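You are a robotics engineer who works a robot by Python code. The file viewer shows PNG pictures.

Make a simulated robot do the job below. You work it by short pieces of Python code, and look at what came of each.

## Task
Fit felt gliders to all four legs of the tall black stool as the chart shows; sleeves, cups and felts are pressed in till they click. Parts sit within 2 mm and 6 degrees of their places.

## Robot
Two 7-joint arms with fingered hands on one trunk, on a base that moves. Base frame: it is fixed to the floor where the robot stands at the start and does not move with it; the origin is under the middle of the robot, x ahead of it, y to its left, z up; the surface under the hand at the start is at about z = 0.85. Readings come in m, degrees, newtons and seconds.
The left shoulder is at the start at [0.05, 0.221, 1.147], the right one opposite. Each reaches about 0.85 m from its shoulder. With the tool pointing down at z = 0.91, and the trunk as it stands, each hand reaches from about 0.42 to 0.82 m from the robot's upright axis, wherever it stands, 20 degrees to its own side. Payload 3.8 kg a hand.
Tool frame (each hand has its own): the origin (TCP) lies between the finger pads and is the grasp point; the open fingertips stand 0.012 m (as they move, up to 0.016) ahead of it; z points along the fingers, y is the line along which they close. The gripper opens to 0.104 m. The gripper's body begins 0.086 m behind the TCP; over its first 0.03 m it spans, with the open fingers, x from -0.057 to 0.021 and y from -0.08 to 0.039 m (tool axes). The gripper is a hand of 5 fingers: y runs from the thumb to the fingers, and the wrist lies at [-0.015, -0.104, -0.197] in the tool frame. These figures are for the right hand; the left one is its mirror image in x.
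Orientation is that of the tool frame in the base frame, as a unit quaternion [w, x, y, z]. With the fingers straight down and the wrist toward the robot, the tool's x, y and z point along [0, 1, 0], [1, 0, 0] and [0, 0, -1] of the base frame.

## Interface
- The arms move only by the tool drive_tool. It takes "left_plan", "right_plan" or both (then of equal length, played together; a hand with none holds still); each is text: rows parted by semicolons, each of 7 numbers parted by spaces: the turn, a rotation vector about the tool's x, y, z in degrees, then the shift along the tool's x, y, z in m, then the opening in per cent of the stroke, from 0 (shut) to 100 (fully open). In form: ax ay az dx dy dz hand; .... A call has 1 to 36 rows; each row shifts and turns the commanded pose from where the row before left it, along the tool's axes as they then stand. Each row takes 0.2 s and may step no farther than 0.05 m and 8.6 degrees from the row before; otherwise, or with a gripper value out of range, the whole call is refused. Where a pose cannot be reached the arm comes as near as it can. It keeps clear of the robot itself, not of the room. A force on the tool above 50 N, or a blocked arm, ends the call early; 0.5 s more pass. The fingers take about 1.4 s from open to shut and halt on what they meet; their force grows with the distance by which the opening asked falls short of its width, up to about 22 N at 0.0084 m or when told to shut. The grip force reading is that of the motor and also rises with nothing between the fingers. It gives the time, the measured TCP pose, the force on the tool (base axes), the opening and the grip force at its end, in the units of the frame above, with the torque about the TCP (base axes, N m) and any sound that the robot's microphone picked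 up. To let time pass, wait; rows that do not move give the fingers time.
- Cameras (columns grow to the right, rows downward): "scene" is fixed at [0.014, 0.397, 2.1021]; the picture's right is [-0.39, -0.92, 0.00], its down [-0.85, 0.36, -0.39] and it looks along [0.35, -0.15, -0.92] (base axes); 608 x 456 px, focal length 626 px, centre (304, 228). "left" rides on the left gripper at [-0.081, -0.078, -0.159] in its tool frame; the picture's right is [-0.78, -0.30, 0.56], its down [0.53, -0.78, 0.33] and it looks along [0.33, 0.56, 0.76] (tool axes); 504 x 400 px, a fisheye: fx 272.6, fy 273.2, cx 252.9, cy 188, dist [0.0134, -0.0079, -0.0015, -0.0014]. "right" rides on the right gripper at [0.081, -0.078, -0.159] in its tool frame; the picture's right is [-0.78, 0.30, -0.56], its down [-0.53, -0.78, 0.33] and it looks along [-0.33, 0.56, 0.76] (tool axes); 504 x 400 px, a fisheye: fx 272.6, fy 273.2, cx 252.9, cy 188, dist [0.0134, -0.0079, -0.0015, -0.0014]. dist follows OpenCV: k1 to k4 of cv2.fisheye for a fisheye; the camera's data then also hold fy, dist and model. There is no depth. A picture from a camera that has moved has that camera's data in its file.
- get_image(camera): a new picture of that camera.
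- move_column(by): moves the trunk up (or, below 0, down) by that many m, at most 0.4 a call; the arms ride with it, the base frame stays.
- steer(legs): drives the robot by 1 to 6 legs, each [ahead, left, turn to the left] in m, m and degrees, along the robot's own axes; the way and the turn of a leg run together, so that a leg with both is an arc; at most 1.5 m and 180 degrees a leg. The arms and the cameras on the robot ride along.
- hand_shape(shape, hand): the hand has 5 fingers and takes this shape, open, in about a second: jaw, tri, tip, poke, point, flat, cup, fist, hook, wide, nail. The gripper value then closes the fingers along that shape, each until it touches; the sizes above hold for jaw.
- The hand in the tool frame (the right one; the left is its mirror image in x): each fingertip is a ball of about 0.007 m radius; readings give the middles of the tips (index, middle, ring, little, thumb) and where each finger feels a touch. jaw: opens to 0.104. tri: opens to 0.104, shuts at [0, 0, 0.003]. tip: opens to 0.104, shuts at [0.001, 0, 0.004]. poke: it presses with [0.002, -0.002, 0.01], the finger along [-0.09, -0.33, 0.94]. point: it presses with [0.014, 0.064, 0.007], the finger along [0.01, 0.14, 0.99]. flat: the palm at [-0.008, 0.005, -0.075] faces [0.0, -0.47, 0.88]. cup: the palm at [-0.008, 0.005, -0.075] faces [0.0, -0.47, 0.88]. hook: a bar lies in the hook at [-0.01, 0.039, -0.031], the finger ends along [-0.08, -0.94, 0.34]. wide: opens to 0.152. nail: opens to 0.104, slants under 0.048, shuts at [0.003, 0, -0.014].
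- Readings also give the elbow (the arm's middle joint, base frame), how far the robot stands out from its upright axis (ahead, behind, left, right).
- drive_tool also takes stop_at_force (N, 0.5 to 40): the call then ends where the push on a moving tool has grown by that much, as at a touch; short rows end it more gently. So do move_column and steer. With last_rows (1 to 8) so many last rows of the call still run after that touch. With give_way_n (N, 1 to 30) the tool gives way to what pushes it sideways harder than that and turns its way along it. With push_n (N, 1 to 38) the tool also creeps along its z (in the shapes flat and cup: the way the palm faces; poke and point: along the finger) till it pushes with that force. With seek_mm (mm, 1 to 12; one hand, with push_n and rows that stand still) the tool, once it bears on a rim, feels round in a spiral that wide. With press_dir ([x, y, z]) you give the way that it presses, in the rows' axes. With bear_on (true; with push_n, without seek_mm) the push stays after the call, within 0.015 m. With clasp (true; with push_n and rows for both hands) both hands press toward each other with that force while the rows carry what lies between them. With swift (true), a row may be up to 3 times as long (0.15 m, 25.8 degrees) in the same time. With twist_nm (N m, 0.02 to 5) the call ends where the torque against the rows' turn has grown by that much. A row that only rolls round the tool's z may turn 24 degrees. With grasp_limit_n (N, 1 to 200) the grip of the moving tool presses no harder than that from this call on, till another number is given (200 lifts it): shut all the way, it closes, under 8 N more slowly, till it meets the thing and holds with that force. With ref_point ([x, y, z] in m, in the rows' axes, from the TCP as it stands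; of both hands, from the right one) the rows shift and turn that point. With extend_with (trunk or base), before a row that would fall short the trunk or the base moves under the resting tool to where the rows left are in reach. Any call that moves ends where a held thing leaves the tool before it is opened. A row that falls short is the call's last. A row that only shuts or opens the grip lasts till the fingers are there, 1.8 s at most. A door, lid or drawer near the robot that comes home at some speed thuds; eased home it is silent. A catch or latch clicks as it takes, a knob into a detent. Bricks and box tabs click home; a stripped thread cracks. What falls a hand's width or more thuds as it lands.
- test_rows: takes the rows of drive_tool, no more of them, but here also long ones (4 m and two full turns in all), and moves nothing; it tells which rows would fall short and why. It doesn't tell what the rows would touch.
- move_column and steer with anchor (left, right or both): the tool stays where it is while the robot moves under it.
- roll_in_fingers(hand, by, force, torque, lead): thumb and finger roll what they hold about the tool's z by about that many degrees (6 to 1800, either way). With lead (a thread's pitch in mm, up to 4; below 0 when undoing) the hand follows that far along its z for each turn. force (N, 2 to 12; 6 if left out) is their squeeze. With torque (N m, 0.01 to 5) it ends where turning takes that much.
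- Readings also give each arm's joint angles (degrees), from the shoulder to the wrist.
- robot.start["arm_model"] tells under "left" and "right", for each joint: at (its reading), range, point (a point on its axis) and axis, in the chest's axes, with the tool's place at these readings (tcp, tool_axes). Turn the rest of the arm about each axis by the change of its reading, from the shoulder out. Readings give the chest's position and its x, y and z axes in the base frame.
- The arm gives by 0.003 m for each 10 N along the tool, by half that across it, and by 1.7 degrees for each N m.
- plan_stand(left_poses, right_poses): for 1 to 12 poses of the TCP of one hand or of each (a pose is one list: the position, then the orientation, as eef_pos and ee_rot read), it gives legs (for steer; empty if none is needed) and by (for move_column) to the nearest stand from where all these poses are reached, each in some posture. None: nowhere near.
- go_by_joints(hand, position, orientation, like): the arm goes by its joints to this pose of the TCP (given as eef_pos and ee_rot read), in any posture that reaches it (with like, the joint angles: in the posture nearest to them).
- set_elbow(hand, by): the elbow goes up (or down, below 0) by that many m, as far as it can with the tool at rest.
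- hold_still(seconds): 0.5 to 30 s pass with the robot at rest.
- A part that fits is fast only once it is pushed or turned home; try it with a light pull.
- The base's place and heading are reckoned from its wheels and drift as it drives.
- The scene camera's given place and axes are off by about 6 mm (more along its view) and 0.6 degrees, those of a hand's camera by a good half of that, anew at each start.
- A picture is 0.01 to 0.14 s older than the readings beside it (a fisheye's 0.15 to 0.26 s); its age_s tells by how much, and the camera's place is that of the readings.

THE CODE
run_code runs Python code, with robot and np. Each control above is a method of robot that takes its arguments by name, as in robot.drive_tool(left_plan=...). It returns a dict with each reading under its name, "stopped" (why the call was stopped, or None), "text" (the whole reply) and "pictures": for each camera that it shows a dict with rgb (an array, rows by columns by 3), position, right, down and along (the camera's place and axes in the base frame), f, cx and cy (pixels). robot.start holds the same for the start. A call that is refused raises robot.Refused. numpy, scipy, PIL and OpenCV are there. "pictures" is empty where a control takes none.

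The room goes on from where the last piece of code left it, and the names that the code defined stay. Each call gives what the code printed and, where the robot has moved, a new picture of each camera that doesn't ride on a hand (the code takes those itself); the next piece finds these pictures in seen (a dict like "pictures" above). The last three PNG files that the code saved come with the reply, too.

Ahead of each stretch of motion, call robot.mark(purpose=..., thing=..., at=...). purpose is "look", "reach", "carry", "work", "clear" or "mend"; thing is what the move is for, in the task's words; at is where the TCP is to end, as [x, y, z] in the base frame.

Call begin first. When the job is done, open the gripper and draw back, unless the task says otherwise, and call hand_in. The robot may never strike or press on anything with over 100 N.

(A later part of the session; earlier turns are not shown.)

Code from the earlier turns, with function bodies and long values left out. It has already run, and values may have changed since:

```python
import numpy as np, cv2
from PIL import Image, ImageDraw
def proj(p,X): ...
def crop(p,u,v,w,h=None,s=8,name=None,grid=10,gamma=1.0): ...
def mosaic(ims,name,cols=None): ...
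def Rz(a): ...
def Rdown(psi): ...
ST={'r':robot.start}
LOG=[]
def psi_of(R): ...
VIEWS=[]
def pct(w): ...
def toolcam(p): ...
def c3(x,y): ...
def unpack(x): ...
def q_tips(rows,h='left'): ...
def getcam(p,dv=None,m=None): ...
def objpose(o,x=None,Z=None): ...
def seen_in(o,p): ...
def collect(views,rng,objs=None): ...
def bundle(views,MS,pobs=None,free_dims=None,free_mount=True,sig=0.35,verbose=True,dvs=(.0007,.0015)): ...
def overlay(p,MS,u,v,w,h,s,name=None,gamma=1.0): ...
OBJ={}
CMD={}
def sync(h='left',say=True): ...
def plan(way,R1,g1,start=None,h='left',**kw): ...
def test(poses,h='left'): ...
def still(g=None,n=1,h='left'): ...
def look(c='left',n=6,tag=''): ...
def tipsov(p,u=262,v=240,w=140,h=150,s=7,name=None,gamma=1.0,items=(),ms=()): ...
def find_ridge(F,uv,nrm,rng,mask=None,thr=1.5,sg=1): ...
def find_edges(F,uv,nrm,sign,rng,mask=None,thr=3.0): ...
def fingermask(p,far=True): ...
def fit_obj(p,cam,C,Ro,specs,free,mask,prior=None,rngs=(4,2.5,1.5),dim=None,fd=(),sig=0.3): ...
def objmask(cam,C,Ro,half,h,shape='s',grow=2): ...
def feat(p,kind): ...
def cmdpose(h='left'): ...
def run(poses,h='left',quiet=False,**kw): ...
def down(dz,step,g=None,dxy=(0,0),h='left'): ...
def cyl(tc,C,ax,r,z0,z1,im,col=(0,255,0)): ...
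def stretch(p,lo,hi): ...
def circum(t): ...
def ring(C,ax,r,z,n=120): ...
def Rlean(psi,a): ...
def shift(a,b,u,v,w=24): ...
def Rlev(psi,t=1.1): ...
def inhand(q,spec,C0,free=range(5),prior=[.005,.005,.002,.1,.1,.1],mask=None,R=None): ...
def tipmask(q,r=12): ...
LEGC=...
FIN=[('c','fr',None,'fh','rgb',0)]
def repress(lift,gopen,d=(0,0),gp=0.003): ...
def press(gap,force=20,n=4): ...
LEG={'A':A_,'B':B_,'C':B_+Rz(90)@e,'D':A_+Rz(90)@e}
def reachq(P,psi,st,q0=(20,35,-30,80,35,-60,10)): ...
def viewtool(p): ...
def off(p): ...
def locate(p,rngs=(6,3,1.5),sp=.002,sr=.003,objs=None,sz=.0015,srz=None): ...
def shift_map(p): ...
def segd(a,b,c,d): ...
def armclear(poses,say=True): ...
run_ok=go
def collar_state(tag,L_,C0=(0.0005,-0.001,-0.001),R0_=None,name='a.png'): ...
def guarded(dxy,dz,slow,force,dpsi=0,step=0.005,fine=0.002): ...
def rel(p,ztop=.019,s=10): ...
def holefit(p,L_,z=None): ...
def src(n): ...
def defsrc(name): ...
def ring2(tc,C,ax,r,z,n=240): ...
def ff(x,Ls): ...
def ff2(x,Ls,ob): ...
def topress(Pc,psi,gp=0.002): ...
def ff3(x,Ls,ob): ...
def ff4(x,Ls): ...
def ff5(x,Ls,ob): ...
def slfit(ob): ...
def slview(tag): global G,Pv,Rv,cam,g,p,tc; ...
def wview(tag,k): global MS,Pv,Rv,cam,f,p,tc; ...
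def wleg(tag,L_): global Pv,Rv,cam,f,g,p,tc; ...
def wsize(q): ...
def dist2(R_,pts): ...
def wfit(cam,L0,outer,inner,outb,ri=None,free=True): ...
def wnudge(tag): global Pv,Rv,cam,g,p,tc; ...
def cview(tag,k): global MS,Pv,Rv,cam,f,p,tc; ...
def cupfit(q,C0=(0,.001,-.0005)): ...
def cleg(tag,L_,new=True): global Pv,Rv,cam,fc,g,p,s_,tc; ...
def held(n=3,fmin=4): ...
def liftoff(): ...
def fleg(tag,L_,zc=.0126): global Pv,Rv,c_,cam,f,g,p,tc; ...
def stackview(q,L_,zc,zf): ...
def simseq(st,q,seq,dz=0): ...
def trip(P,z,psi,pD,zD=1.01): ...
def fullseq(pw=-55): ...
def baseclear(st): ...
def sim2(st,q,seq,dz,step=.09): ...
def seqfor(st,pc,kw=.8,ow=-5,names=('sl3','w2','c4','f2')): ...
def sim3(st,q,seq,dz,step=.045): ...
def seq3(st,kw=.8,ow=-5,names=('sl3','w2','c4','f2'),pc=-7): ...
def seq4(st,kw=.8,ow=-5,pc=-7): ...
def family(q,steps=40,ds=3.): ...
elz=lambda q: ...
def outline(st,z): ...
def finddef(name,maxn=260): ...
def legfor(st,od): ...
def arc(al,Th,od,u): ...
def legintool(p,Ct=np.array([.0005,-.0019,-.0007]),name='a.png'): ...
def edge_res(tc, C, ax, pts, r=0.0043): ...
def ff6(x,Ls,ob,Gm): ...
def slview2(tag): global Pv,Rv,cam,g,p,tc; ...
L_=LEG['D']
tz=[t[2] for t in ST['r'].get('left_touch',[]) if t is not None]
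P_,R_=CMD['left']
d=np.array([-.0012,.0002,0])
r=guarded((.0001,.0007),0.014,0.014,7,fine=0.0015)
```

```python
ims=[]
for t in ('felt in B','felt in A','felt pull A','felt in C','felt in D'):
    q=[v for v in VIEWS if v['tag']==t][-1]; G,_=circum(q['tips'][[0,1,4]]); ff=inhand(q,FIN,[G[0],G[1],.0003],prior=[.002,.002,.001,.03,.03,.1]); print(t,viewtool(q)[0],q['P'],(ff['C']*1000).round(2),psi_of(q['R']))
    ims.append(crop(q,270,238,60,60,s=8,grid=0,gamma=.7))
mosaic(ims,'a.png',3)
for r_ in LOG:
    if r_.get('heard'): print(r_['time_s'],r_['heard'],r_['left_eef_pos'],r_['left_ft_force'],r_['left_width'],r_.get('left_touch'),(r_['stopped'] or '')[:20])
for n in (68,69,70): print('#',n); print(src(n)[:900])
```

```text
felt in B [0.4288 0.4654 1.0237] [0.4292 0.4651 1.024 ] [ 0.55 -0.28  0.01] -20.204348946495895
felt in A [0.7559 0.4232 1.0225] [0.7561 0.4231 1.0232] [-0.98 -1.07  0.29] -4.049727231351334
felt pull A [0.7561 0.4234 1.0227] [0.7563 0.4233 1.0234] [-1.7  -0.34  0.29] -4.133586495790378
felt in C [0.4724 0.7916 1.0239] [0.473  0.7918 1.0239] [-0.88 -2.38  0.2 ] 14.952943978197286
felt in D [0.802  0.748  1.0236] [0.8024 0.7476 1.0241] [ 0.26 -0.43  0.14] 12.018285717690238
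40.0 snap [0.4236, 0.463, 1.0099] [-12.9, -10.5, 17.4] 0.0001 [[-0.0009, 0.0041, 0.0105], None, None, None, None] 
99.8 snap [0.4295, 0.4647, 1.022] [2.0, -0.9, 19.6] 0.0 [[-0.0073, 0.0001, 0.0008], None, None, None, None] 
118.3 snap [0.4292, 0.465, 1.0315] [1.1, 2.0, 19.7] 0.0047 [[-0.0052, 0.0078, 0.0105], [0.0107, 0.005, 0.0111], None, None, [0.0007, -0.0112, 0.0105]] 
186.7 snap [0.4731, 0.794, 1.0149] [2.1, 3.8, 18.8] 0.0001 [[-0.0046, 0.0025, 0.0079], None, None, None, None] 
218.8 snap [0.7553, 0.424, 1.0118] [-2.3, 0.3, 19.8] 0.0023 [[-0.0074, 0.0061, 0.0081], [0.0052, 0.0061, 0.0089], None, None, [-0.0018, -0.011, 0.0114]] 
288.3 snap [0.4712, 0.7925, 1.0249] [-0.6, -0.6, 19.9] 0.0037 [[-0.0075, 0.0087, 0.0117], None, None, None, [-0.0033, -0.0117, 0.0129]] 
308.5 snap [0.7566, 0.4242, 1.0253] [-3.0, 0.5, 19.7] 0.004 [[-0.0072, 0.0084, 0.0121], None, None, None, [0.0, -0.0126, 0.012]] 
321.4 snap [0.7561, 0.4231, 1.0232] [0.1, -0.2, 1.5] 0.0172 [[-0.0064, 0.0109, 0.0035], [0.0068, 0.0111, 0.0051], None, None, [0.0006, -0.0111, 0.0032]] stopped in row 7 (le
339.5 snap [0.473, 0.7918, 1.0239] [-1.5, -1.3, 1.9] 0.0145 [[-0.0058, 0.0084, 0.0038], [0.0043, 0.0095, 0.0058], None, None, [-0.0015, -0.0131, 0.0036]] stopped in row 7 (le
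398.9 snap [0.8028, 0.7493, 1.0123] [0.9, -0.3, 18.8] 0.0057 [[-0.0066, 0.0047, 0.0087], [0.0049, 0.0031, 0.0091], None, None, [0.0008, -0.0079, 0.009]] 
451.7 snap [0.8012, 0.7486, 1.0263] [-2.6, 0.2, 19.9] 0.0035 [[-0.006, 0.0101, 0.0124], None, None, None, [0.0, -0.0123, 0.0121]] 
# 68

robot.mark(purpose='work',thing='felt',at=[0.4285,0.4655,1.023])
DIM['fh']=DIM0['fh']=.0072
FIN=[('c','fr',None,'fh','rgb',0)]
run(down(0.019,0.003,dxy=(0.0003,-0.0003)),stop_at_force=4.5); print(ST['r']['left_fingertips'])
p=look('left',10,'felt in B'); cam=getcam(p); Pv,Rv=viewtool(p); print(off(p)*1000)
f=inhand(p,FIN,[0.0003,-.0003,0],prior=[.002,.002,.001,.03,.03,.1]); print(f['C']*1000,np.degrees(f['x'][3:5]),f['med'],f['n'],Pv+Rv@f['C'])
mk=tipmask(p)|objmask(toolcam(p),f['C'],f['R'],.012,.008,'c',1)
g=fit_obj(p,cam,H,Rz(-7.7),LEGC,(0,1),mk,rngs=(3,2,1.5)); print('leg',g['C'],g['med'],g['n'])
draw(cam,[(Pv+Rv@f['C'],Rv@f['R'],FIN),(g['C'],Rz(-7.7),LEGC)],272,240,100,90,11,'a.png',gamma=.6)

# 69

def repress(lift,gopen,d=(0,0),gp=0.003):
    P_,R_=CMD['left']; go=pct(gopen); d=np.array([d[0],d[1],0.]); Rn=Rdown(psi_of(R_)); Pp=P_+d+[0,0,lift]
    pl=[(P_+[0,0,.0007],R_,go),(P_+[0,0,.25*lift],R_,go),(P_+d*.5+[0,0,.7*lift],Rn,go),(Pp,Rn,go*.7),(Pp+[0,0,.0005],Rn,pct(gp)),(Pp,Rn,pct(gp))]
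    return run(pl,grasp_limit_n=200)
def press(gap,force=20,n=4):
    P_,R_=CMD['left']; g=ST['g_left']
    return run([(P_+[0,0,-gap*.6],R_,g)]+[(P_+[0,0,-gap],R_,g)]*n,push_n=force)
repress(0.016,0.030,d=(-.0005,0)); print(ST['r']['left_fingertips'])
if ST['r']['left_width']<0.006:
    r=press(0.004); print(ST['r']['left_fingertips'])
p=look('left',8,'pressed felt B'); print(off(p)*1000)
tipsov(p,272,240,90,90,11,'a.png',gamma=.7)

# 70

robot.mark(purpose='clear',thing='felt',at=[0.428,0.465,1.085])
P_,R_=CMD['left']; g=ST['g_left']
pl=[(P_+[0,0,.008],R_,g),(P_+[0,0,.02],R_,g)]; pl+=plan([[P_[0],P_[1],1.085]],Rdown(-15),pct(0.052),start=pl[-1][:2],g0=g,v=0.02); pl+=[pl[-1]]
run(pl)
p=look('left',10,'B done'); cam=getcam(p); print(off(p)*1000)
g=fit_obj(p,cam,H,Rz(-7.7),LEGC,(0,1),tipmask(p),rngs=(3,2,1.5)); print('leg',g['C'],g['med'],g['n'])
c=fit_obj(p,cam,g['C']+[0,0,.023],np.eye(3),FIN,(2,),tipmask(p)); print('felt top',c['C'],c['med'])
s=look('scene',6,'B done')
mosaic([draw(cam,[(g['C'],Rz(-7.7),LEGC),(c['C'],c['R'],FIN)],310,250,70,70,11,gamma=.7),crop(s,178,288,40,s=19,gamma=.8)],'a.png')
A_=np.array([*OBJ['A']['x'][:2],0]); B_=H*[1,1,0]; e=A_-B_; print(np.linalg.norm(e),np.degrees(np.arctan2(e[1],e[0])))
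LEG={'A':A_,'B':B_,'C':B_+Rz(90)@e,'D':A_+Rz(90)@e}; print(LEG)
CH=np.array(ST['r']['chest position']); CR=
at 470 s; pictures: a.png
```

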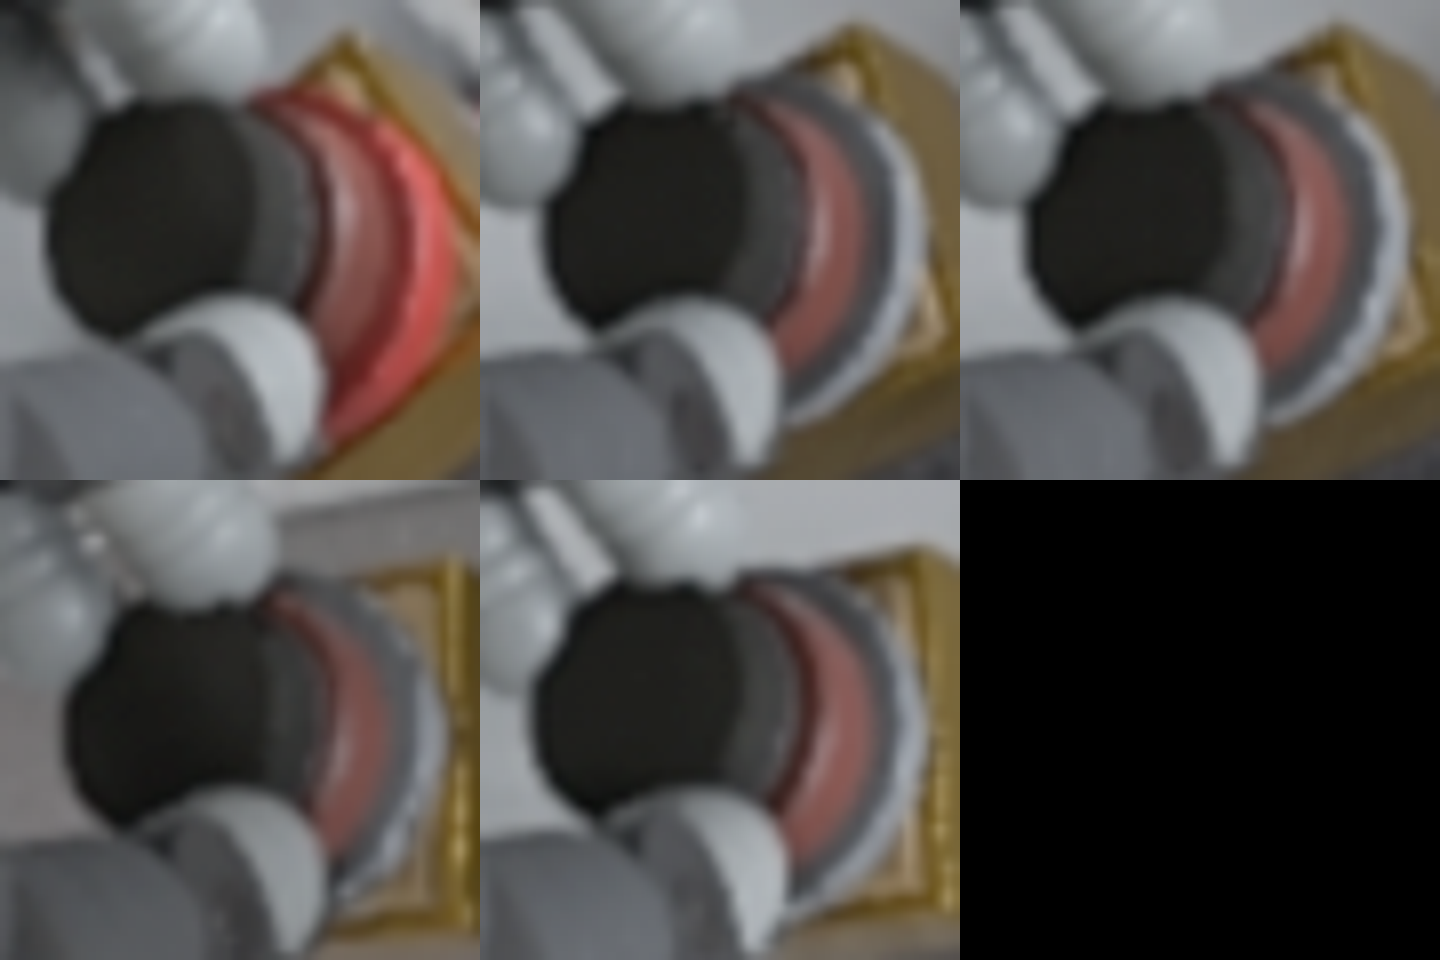

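```python
P_,R_=CMD['left']
r=run([(P_+[-.0003,0,-.002],R_,0)]+[(P_+[-.0005,0,-.004],R_,0)]*4,push_n=15)
print([l for l in r['text'].split('\n') if 'heard' in l])
fleg('felt pressed D',L_,.0124)
```

```text
t 471.4 P [0.8015 0.749  1.023 ] psi 12.18 z [0.0219 0.008 ] F [0.0, -0.3, 14.9] T [0.1, -0.13, 0.03] w 0.0161 g 10.0 stop None
    q [31.1, 85.9, -60.4, 49.8, 105.4, -27.4, 2.3] elb [0.4043, 0.6531, 1.3444]
     left_mean force [0.45, -0.12, 14.72]
     left_touch [[-0.0065, 0.0097, 0.0031], [0.0062, 0.0096, 0.0077], None, None, [0.0003, -0.0124, 0.0032]]
     right_mean force [0.09, 0.15, -0.13]
     left joints allow a turn about the tool's z of [0.0, 0.0]
   sync d [ 0.4   0.25 -5.75] [-0.05  0.03 -0.01]
   cmd [0.8011 0.7483 1.0136]
[]
[-0.2242  0.4679  8.3948] [0.8008 0.7487 1.022 ]
   felt [-1.83 -0.72  0.4 ] [-0.  -0.1] med 0.15 10 [0.8005 0.7468 1.0216] G [-0.6 -0.7  3. ] [0.8004 0.748  1.019 ] | leg [0.8003 0.7482 1.    ] 18 cup [0.8002 0.7481 1.0124] 11
at 471 s; pictures: scene, a.png
```

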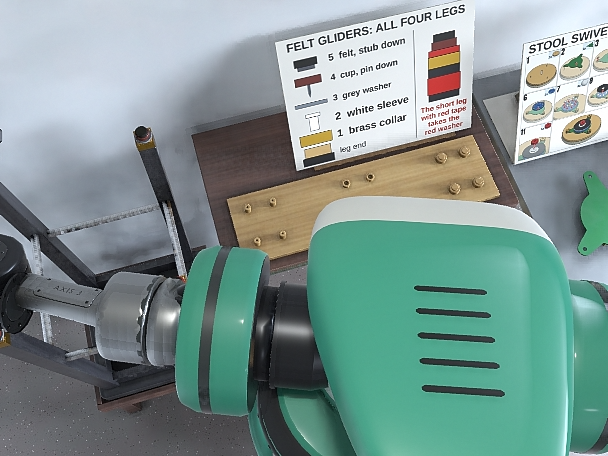

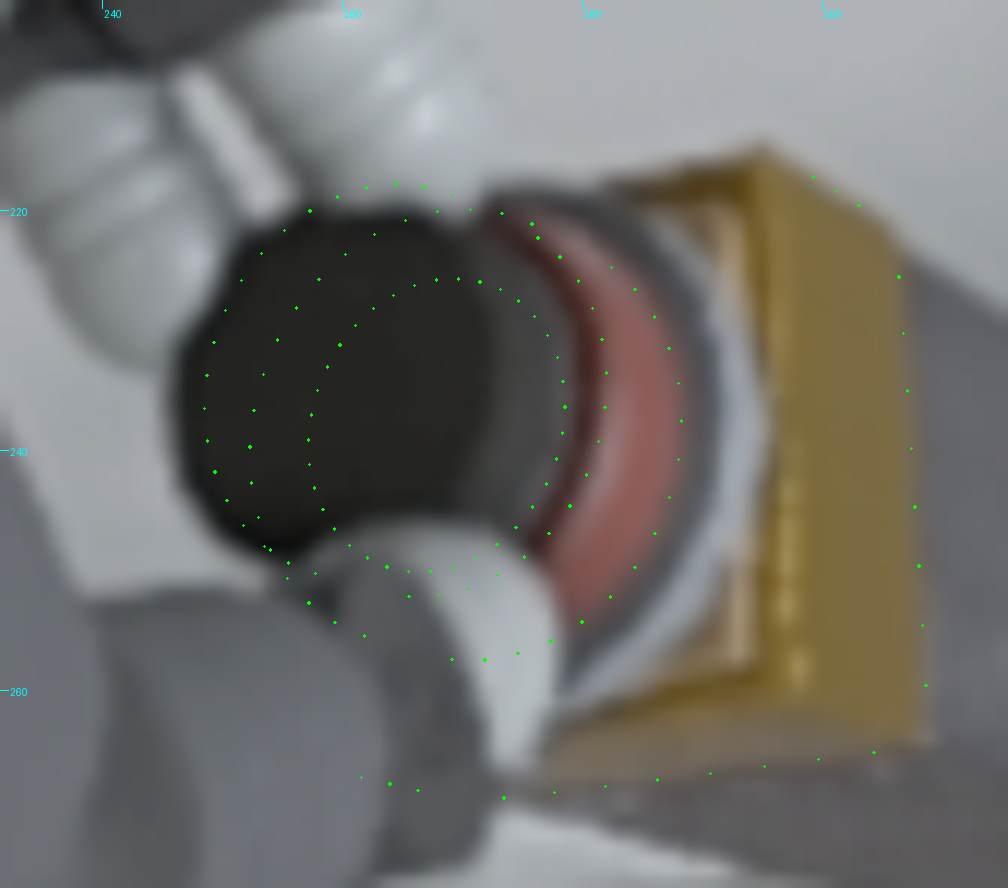

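```python
P_,R_=CMD['left']; Rn=Rdown(12); go=pct(.030); gp=pct(.0035); Pp=np.array([P_[0]+.0002,P_[1]-.0005,1.0415])
pl=[(P_+[0,0,.005],R_,0),(P_+[0,0,.0095],R_,0),(P_+[0,0,.0100],R_,go),(P_+[0,0,.014],R_,go),(Pp-[0,0,.005],Rn,go),(Pp,Rn,go*.7),(Pp+[0,0,.0005],Rn,gp),(Pp,Rn,gp)]
run(pl,grasp_limit_n=200); print(ST['r']['left_fingertips'])
p=look('left',12,'felt press hover D'); cam=getcam(p); Pv,Rv=viewtool(p); print(off(p)*1000,Pv)
g=fit_obj(p,cam,L_,Rz(ST['yaw']),LEGC[1:],(0,1),fingermask(p),rngs=(3,2,1.5)); e=Rv.T@(g['C']+[0,0,.022]-Pv); print('leg',g['C'],g['med'],g['n'],'in tool',e*1000)
im=tipsov(p,276,240,80,76,11,gamma=.7); cyl(cam,g['C'],[0,0,1],.0119,.0155,.0227,im,(0,255,255)); im.save('a.png')
```

```text
t 475.2 P [0.8009 0.748  1.0416] psi 12.18 z [ 0.0003 -0.0028] F [0.1, -0.2, 0.5] T [-0.01, -0.02, 0.01] w 0.0049 g 0.1 stop None
    q [32.0, 88.4, -59.4, 52.4, 103.7, -30.8, 4.2] elb [0.3976, 0.6623, 1.354]
     left joints allow a turn about the tool's z of [0.0, 0.0]
[[-0.008, 0.0055, 0.0023], [0.0097, 0.005, 0.003], [0.0253, -0.0071, -0.06], [0.0366, -0.008, -0.0662], [0.0004, -0.0026, 0.0004]]
[-0.7462 -0.1209 -0.2671] [0.8005 0.7476 1.0412]
leg [0.8015 0.7483 1.    ] 0.21652855319027095 19 in tool [ 0.4339  1.1423 19.2319]
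at 475 s; pictures: scene, a.png
```

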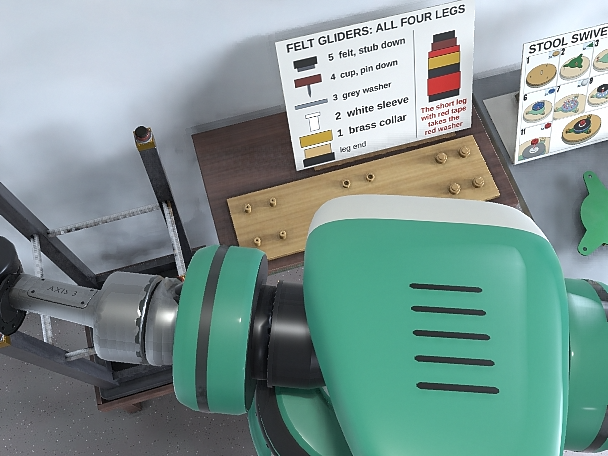

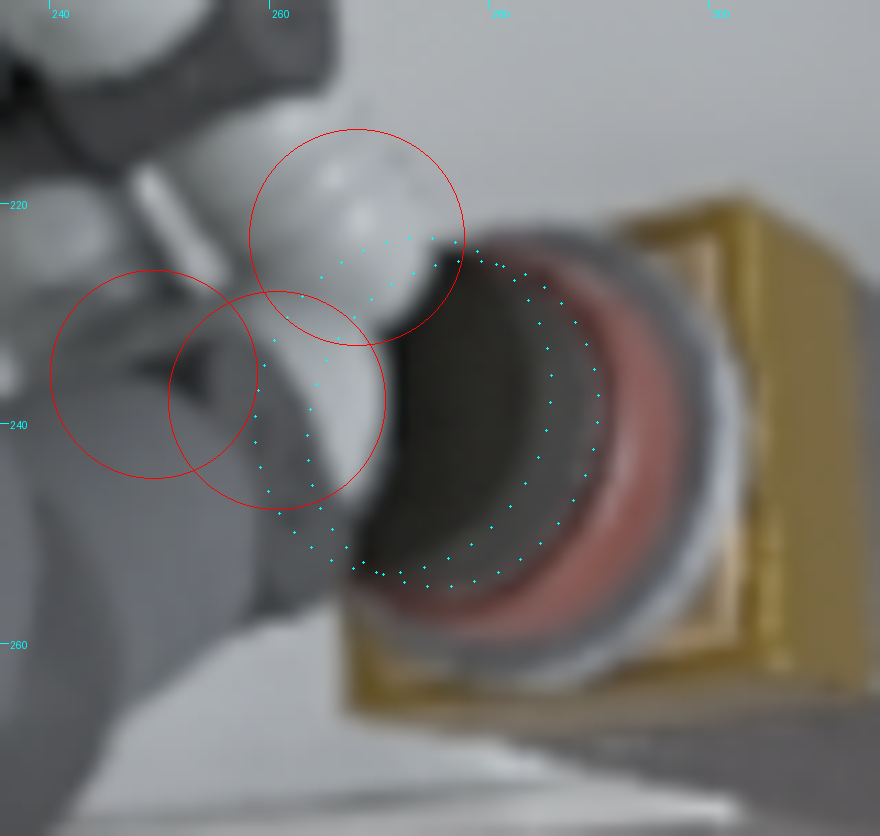

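```python
P_,R_=CMD['left']; g_=ST['g_left']; d=R_@[.0002,.0002,0]
r=run([(P_+d+[0,0,-.003],R_,g_),(P_+d+[0,0,-.006],R_,g_)]+[(P_+d+[0,0,-.007],R_,g_)]*4,push_n=20)
print([l for l in r['text'].split('\n') if 'heard' in l],r['left_fingertips'])
p=look('left',12,'felt pressed2 D'); print(off(p)*1000,viewtool(p)[0])
tipsov(p,272,240,80,76,11,'a.png',gamma=.7)
```

```text
t 476.9 P [0.8041 0.7481 1.0325] psi 12.51 z [ 0.0215 -0.0019] F [0.7, -1.4, 19.5] T [-0.05, -0.18, -0.02] w 0.0039 g 4.8 stop None
    q [31.4, 86.2, -59.2, 49.7, 105.3, -29.0, 2.1] elb [0.4016, 0.6557, 1.3421]
     left_mean force [0.49, -1.06, 19.11]
     left_touch [[-0.0058, 0.0093, 0.0111], [0.0094, 0.0043, 0.0106], None, None, [0.0001, -0.0118, 0.0109]]
     right_mean force [0.07, -0.01, -0.25]
     left joints allow a turn about the tool's z of [0.0, 0.0]
     heard snap
   sync d [ -0.05  -0.14 -16.13] [ 0.11 -0.07 -0.01]
   cmd [0.8014 0.7479 1.0184]
['heard: snap'] [[-0.0094, 0.0071, 0.0037], [0.0094, 0.0081, 0.0032], [0.0252, -0.0083, -0.056], [0.037, -0.0072, -0.0625], [0.0006, -0.011, 0.0019]]
[ 1.1955  0.3762 13.7133] [0.8026 0.7482 1.0321]
at 477 s; pictures: scene, a.png
```

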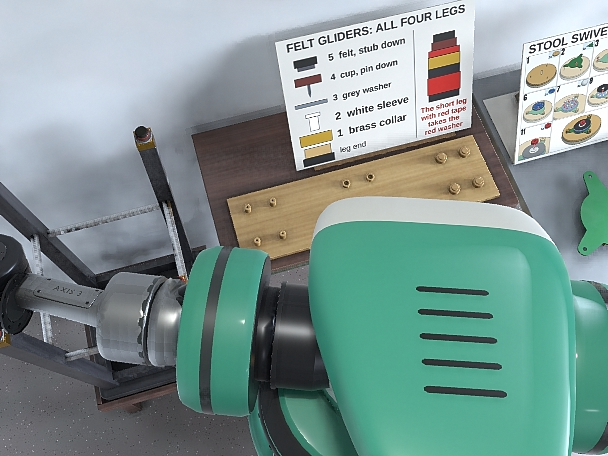

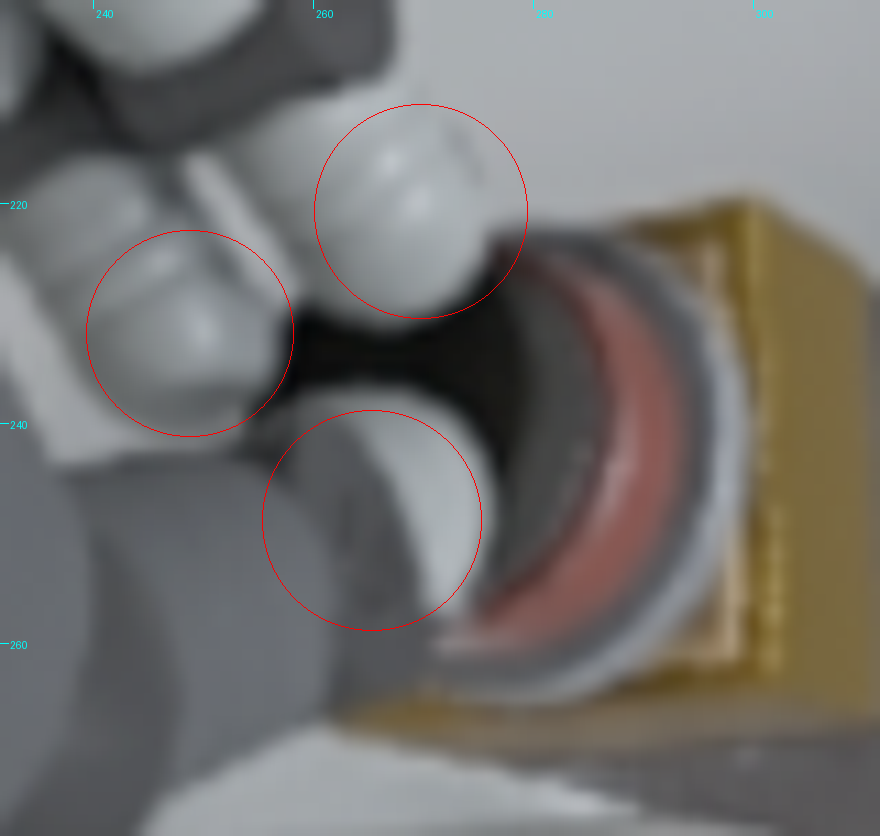

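```python
P_,R_=CMD['left']; g_=ST['g_left']
robot.mark(purpose='clear',thing='felt',at=[P_[0],P_[1],1.066])
pl=[(P_+[0,0,.011],R_,g_+1),(P_+[0,0,.024],R_,g_+5),(P_+[0,0,.038],R_,g_+16),(P_+[-.001,0,.047],R_,pct(.037))]; pl+=[pl[-1]]*3
run(pl)
p=look('left',20,'done D')
ims=[stackview(p,LEG['D'],.0122,.0208)]
for t,L0 in (('done A',np.array([.7567,.4235,1.])),('done C',np.array([.4712,.7924,.9998]))):
    q=[v for v in VIEWS if v['tag']==t][-1]; ims.append(stackview(q,L0,.0122,.0208))
mosaic([i.resize((640,640)) for i in ims],'a.png',3)
crop(p,252,200,504,400,s=3,grid=100).save('b.png')
```

```text
t 478.4 P [0.8007 0.7467 1.0656] psi 11.93 z [-0.0013 -0.0016] F [-0.6, -0.6, -0.1] T [-0.01, -0.02, -0.01] w 0.0364 g 0.1 stop None
    q [32.1, 91.4, -57.8, 55.3, 103.1, -32.9, 5.2] elb [0.394, 0.6653, 1.3681]
     left_mean force [0.25, 0.21, 0.17]
     right_mean force [0.18, 0.24, -0.13]
     left joints allow a turn about the tool's z of [0.0, -80.0]
done D leg [0.8014 0.7481 1.    ] felt top (np.float64(20.93496944474804), 15)
done A leg [0.7564 0.4232 1.    ] felt top (np.float64(21.045320885254128), 16)
done C leg [0.4717 0.7923 0.9998] felt top (np.float64(22.55011840627974), 16)
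at 478 s; pictures: scene, a.png, b.png
```

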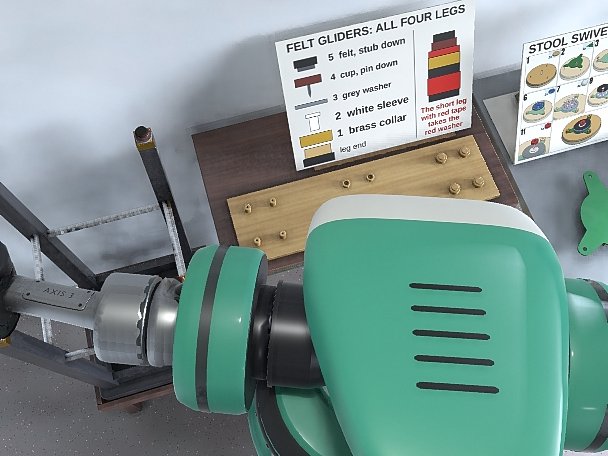

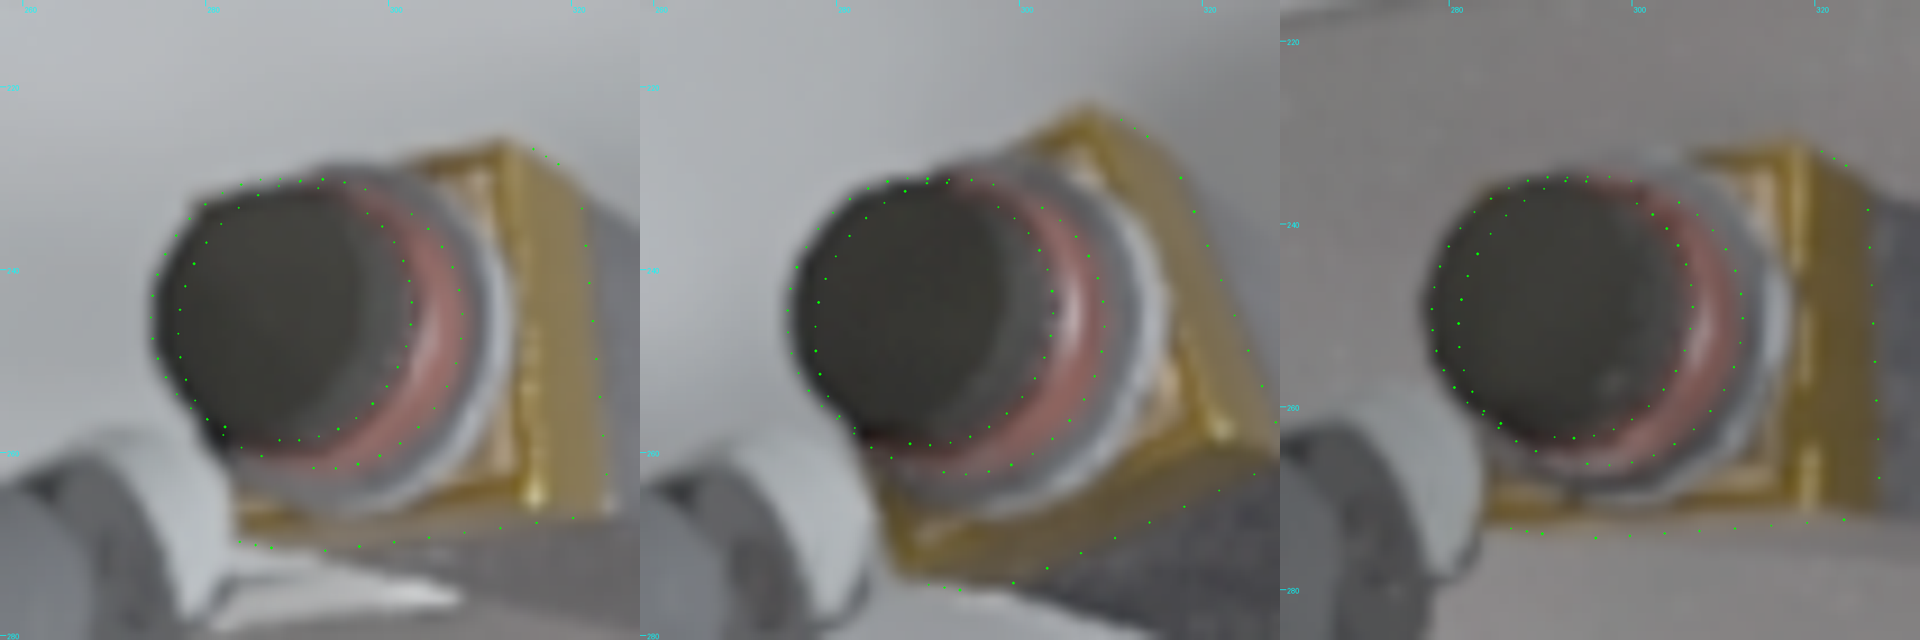

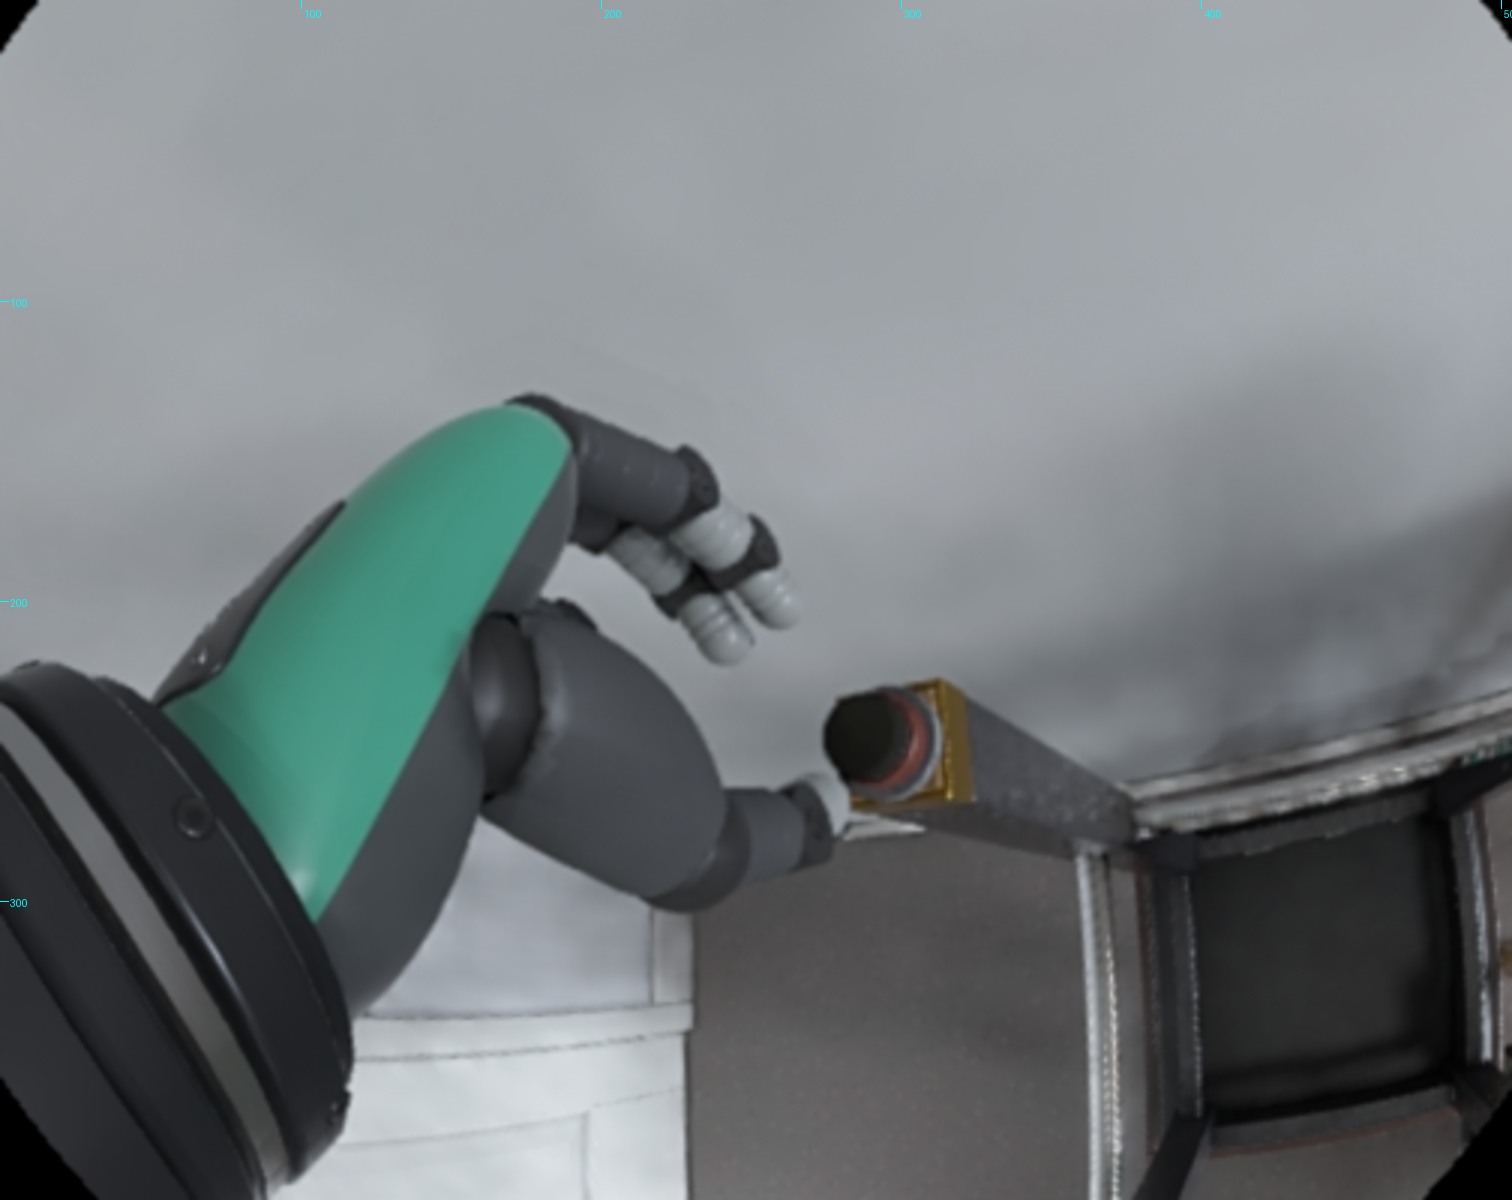

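```python
tc=toolcam(p); best=[]
gray=p['rgb'].astype(int); hand=np.zeros((400,504),np.uint8)
cv2.fillPoly(hand,[np.array([(0,215),(50,225),(115,160),(165,125),(235,125),(285,165),(280,225),(215,225),(300,250),(300,300),(230,315),(170,290),(125,350),(100,400),(0,400)])],1)
for x in (.5,.55,.6):
  for y in (.3,.4,.5,.6):
    for z in (1.18,1.24):
      for ps in (-20,0,20,40):
        R_=Rdown(ps); P=np.array([x,y,z]); n=0; uvs={}
        for k,L0 in LEG.items():
            X=R_.T@(L0+[0,0,.01]-P); uv=proj(tc,X); dirn=(X-tc['position']); cosang=dirn@np.array([.33,.56,.76])/np.linalg.norm(dirn)
            ok=cosang>.45 and 15<uv[0]<490 and 15<uv[1]<385 and not hand[int(uv[1]),int(uv[0])]; n+=ok; uvs[k]=(int(uv[0]),int(uv[1]),bool(ok))
        best.append((n,x,y,z,ps,uvs))
for b in sorted(best,key=lambda b:-b[0])[:14]: print(b)
```

```text
(3, 0.5, 0.4, 1.18, 0, {'A': (257, 130, True), 'B': (309, 332, True), 'C': (150, 353, True), 'D': (142, 205, False)})
(3, 0.5, 0.4, 1.24, 0, {'A': (274, 146, True), 'B': (325, 326, True), 'C': (174, 351, True), 'D': (161, 212, False)})
(3, 0.5, 0.5, 1.18, 0, {'A': (303, 96, True), 'B': (383, 298, True), 'C': (182, 343, True), 'D': (168, 182, False)})
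(3, 0.5, 0.5, 1.18, 40, {'A': (415, 86, True), 'B': (345, 323, True), 'C': (180, 234, False), 'D': (247, 83, True)})
(3, 0.5, 0.5, 1.24, 0, {'A': (317, 115, True), 'B': (388, 297, True), 'C': (206, 341, True), 'D': (188, 191, False)})
(3, 0.5, 0.5, 1.24, 40, {'A': (418, 110, True), 'B': (356, 318, True), 'C': (202, 241, False), 'D': (262, 99, True)})
(3, 0.5, 0.6, 1.18, -20, {'A': (293, 82, True), 'B': (447, 209, True), 'C': (248, 366, True), 'D': (174, 207, False)})
(3, 0.5, 0.6, 1.18, 0, {'A': (351, 63, True), 'B': (458, 253, True), 'C': (225, 329, True), 'D': (201, 155, False)})
(3, 0.5, 0.6, 1.18, 20, {'A': (415, 63, True), 'B': (450, 301, True), 'C': (215, 288, False), 'D': (239, 111, True)})
(3, 0.5, 0.6, 1.18, 40, {'A': (481, 88, True), 'B': (425, 343, True), 'C': (217, 247, False), 'D': (288, 76, True)})
(3, 0.5, 0.6, 1.24, -20, {'A': (307, 101, True), 'B': (443, 221, True), 'C': (269, 359, True), 'D': (195, 215, False)})
(3, 0.5, 0.6, 1.24, 0, {'A': (360, 85, True), 'B': (452, 259, True), 'C': (248, 327, True), 'D': (220, 167, False)})
(3, 0.5, 0.6, 1.24, 20, {'A': (419, 88, True), 'B': (445, 299, True), 'C': (238, 290, False), 'D': (256, 126, True)})
(3, 0.5, 0.6, 1.24, 40, {'A': (477, 112, True), 'B': (424, 335, True), 'C': (239, 253, False), 'D': (302, 95, True)})
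at 478 s; pictures: none, as the robot has not moved
```

```python
P_,R_=CMD['left']; chosen=None
for P,ps in (([.55,.38,1.20],-5),([.58,.38,1.20],-5),([.58,.33,1.20],-8),([.60,.30,1.19],-10),([.62,.42,1.2],-5)):
    pl=plan([[P_[0]-.03,P_[1]-.04,1.11],[.68,.55,1.17],P],Rdown(ps),100,rad=[.03,.08],grip=(.15,.7)); pl+=[pl[-1]]*2
    t=test(pl); print(P,ps,len(pl),t[:120],'dist to gliders',[round(float(np.linalg.norm(np.array(P)-L0-[0,0,.021])),2) for L0 in LEG.values()])
    if t.startswith('every') and chosen is None and armclear(pl)>.08: chosen=(P,pl)
print(chosen[0])
robot.mark(purpose='clear',thing='stool',at=chosen[0])
run_ok(chosen[1])
p=look('left',20,'final'); cam=getcam(p); s=look('scene',12,'final')
crop(p,252,200,504,400,s=3,grid=100).save('a.png')
ims=[]
for k,L0 in LEG.items():
    uv=proj(cam,L0+[0,0,.005]); print(k,uv)
    if 20<uv[0]<484 and 20<uv[1]<380:
        im=crop(p,uv[0],uv[1],44,44,s=11,grid=0,gamma=.7); ImageDraw.Draw(im).text((4,4),k,fill=(255,255,0)); ims.append(im)
mosaic(ims,'b.png',4)
```

```text
[0.55, 0.38, 1.2] -5 16 left hand would fall short: row 12, 13, 14 (row 12: joint 4 at its end (1 is at the shoulder); short by 0.011 m and 0.0  dist to gliders [0.28, 0.23, 0.45, 0.48]
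[0.58, 0.38, 1.2] -5 15 every row is in reach dist to gliders [0.26, 0.25, 0.46, 0.47]
   arm clearance (np.float64(0.229), 'D fore', 0) end q [ 31. 118. -33. 142.  69. -57.  75.] elbow [0.322 0.674 1.494]
[0.58, 0.33, 1.2] -8 16 every row is in reach dist to gliders [0.27, 0.27, 0.5, 0.51]
[0.6, 0.3, 1.19] -10 17 every row is in reach dist to gliders [0.26, 0.29, 0.53, 0.52]
[0.62, 0.42, 1.2] -5 14 every row is in reach dist to gliders [0.23, 0.27, 0.44, 0.42]
[0.58, 0.38, 1.2]
   arm clearance (np.float64(0.229), 'D fore', 0) end q [ 31. 118. -33. 142.  69. -57.  75.] elbow [0.322 0.674 1.494]
t 481.5 P [0.58   0.3805 1.2001] psi -4.94 z [0. 0.] F [-1.1, -0.5, 0.5] T [0.0, 0.01, -0.03] w 0.0978 g 0.1 stop None
    q [29.9, 121.1, -33.3, 143.8, 67.7, -54.9, 78.0] elb [0.3163, 0.6688, 1.5034]
     left_mean force [-0.12, -0.14, -0.15]
     right_mean force [0.15, -0.08, -0.13]
     left joints allow a turn about the tool's z of [160.0, -120.0]
A [264.4709 183.4118]
B [334.3711 388.9432]
C [171.5937 406.7014]
D [145.8885 257.7211]
at 483 s; pictures: scene, a.png, b.png
```

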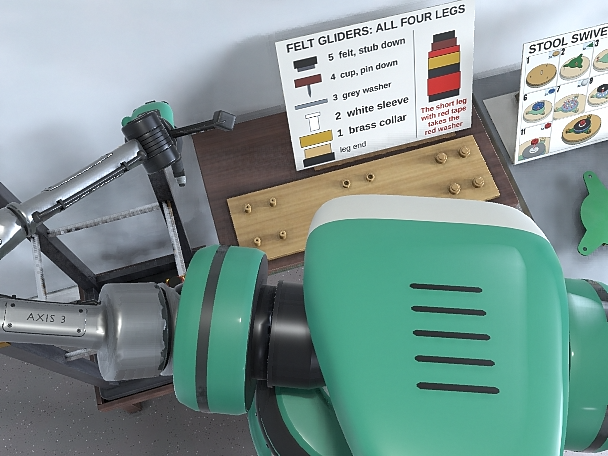

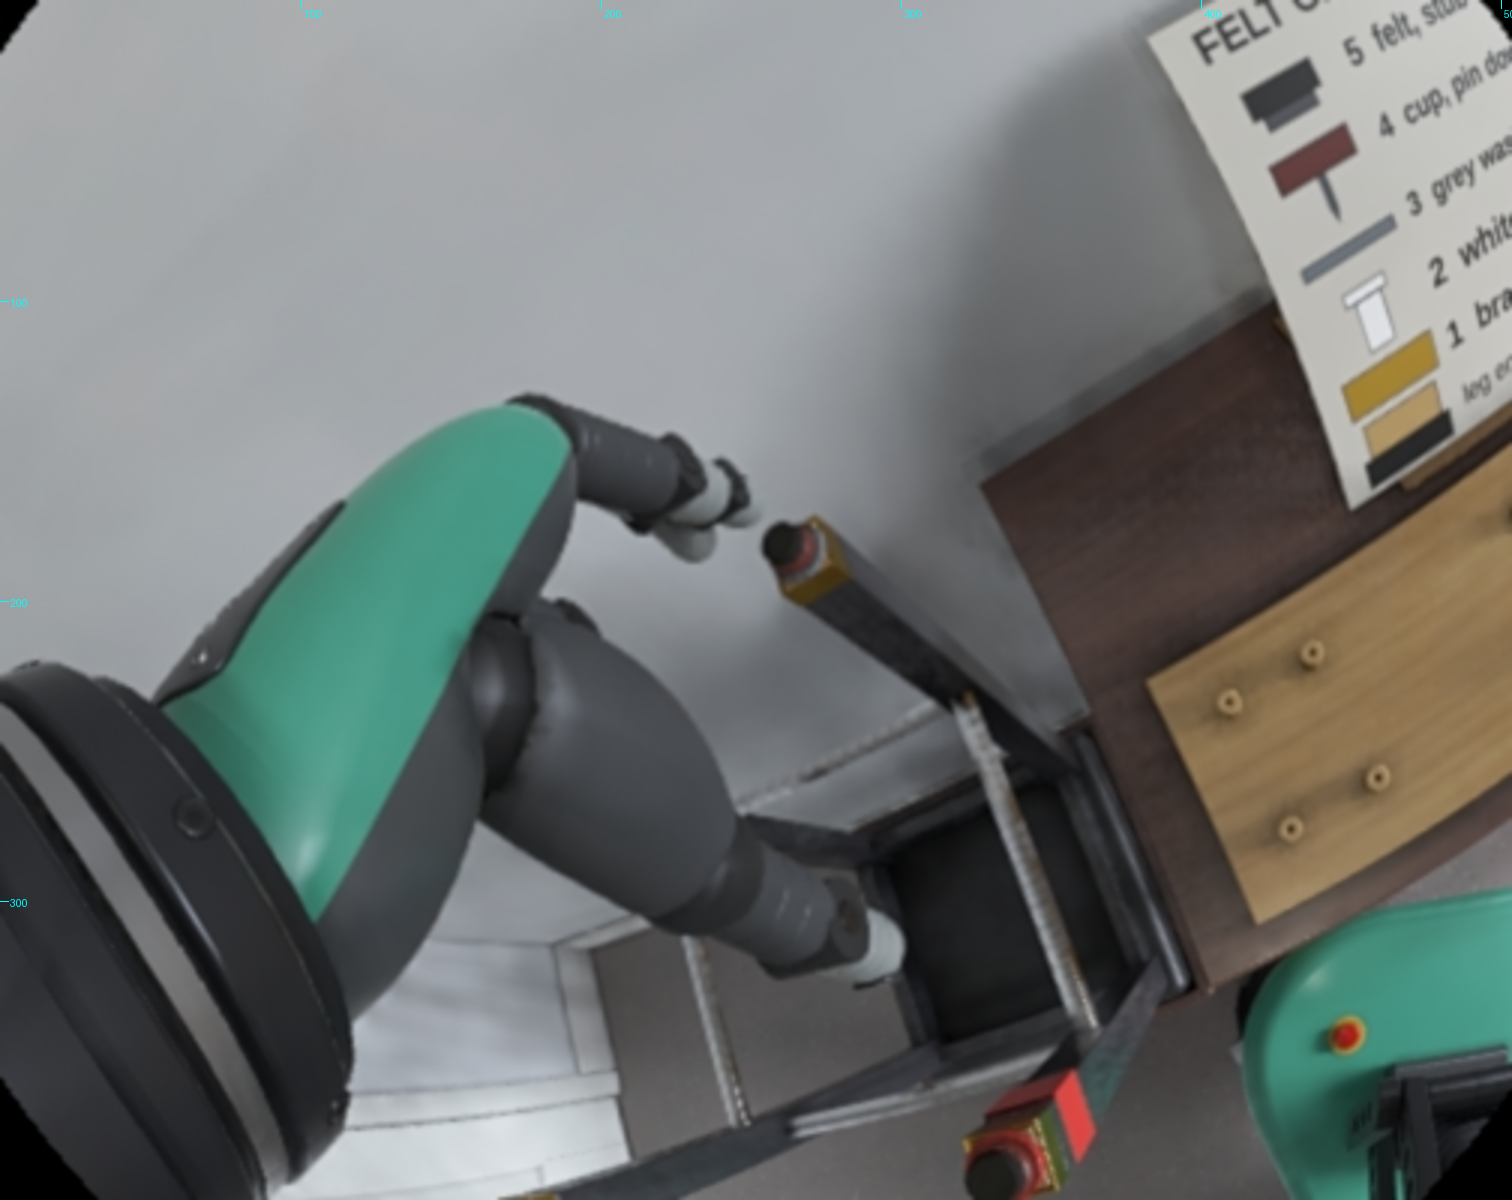

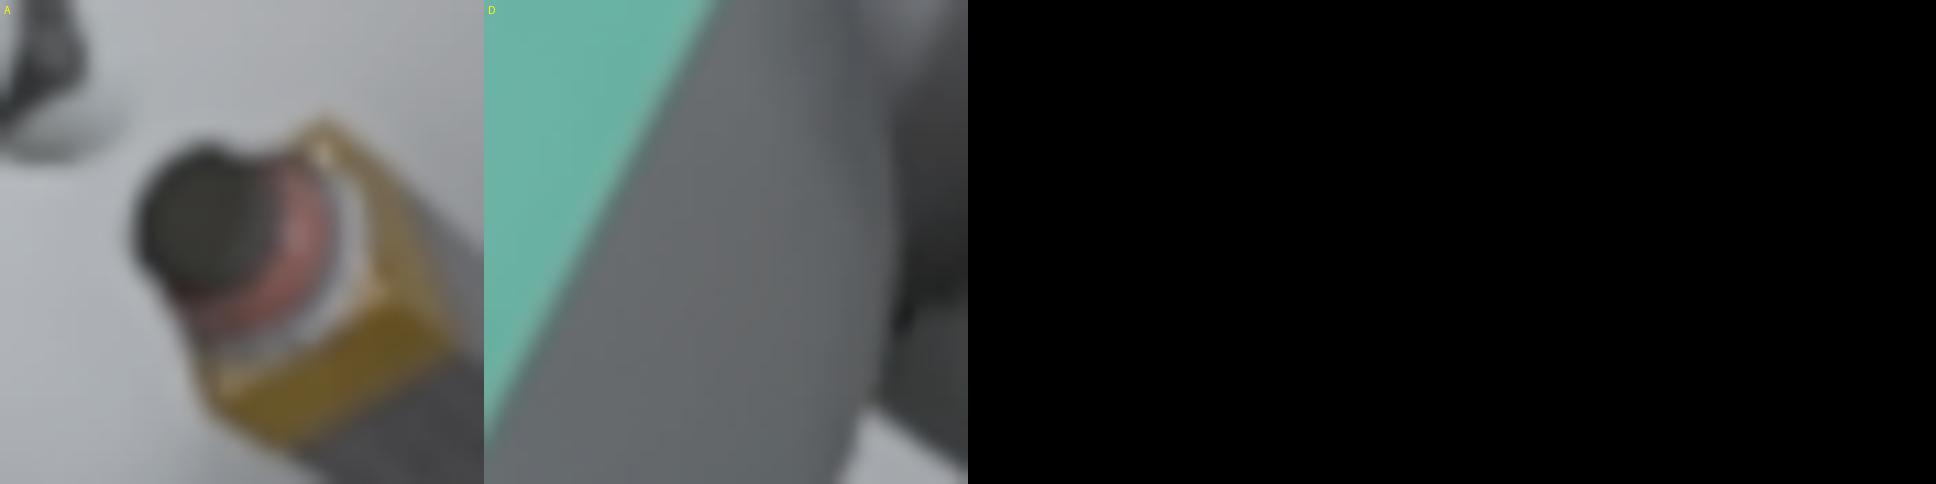

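```python
s0=VIEWS[0]; s1=[v for v in VIEWS if v['tag']=='wall'][-1]
W=Image.new('RGB',(1824,684)); W.paste(Image.fromarray(s0['rgb']).resize((912,684),Image.BICUBIC),(0,0)); W.paste(Image.fromarray(s['rgb']).resize((912,684),Image.BICUBIC),(912,0)); W.save('a.png')
def sh(a,b,u,v,w=24):
    A=cv2.cvtColor(a['rgb'],cv2.COLOR_RGB2GRAY)[v-w:v+w,u-w:u+w].astype(np.float32); B=cv2.cvtColor(b['rgb'],cv2.COLOR_RGB2GRAY)[v-w:v+w,u-w:u+w].astype(np.float32)
    return np.round(cv2.phaseCorrelate(A,B,cv2.createHanningWindow((2*w,2*w),cv2.CV_32F))[0],2)
for nm,uv in dict(chart=(350,60),chart2=(570,70),tray=(478,150),box=(112,395),rung=(40,250)).items(): print(nm,sh(s0,s,*uv))
b=crop(p,338,378,56,44,s=16,grid=0,gamma=.7); b.save('b.png')
r=ST['r']; print(r['left_width'],r['right_width'],r['left_ft_force'],r['right_ft_force'],r['right_eef_pos'])
print('snaps',sum(1 for x in LOG if x.get('heard')=='snap'),'other sounds',[(x['time_s'],x['heard']) for x in LOG if x.get('heard') and x['heard']!='snap'])
print('max force read',max(np.linalg.norm(x['left_ft_force']) for x in LOG if 'left_ft_force' in x))
```

```text
chart [-0.01 -0.  ]
chart2 [-0.01  0.01]
tray [-0.15 -0.58]
box [0.15 0.03]
rung [-0.12  0.19]
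0.0978 0.1035 [-1.1, -0.5, 0.5] [-0.3, 0.1, 0.5] [0.1568, -0.3447, 1.2994]
snaps 12 other sounds []
max force read 24.071144551101014
at 483 s; pictures: a.png, b.png
```

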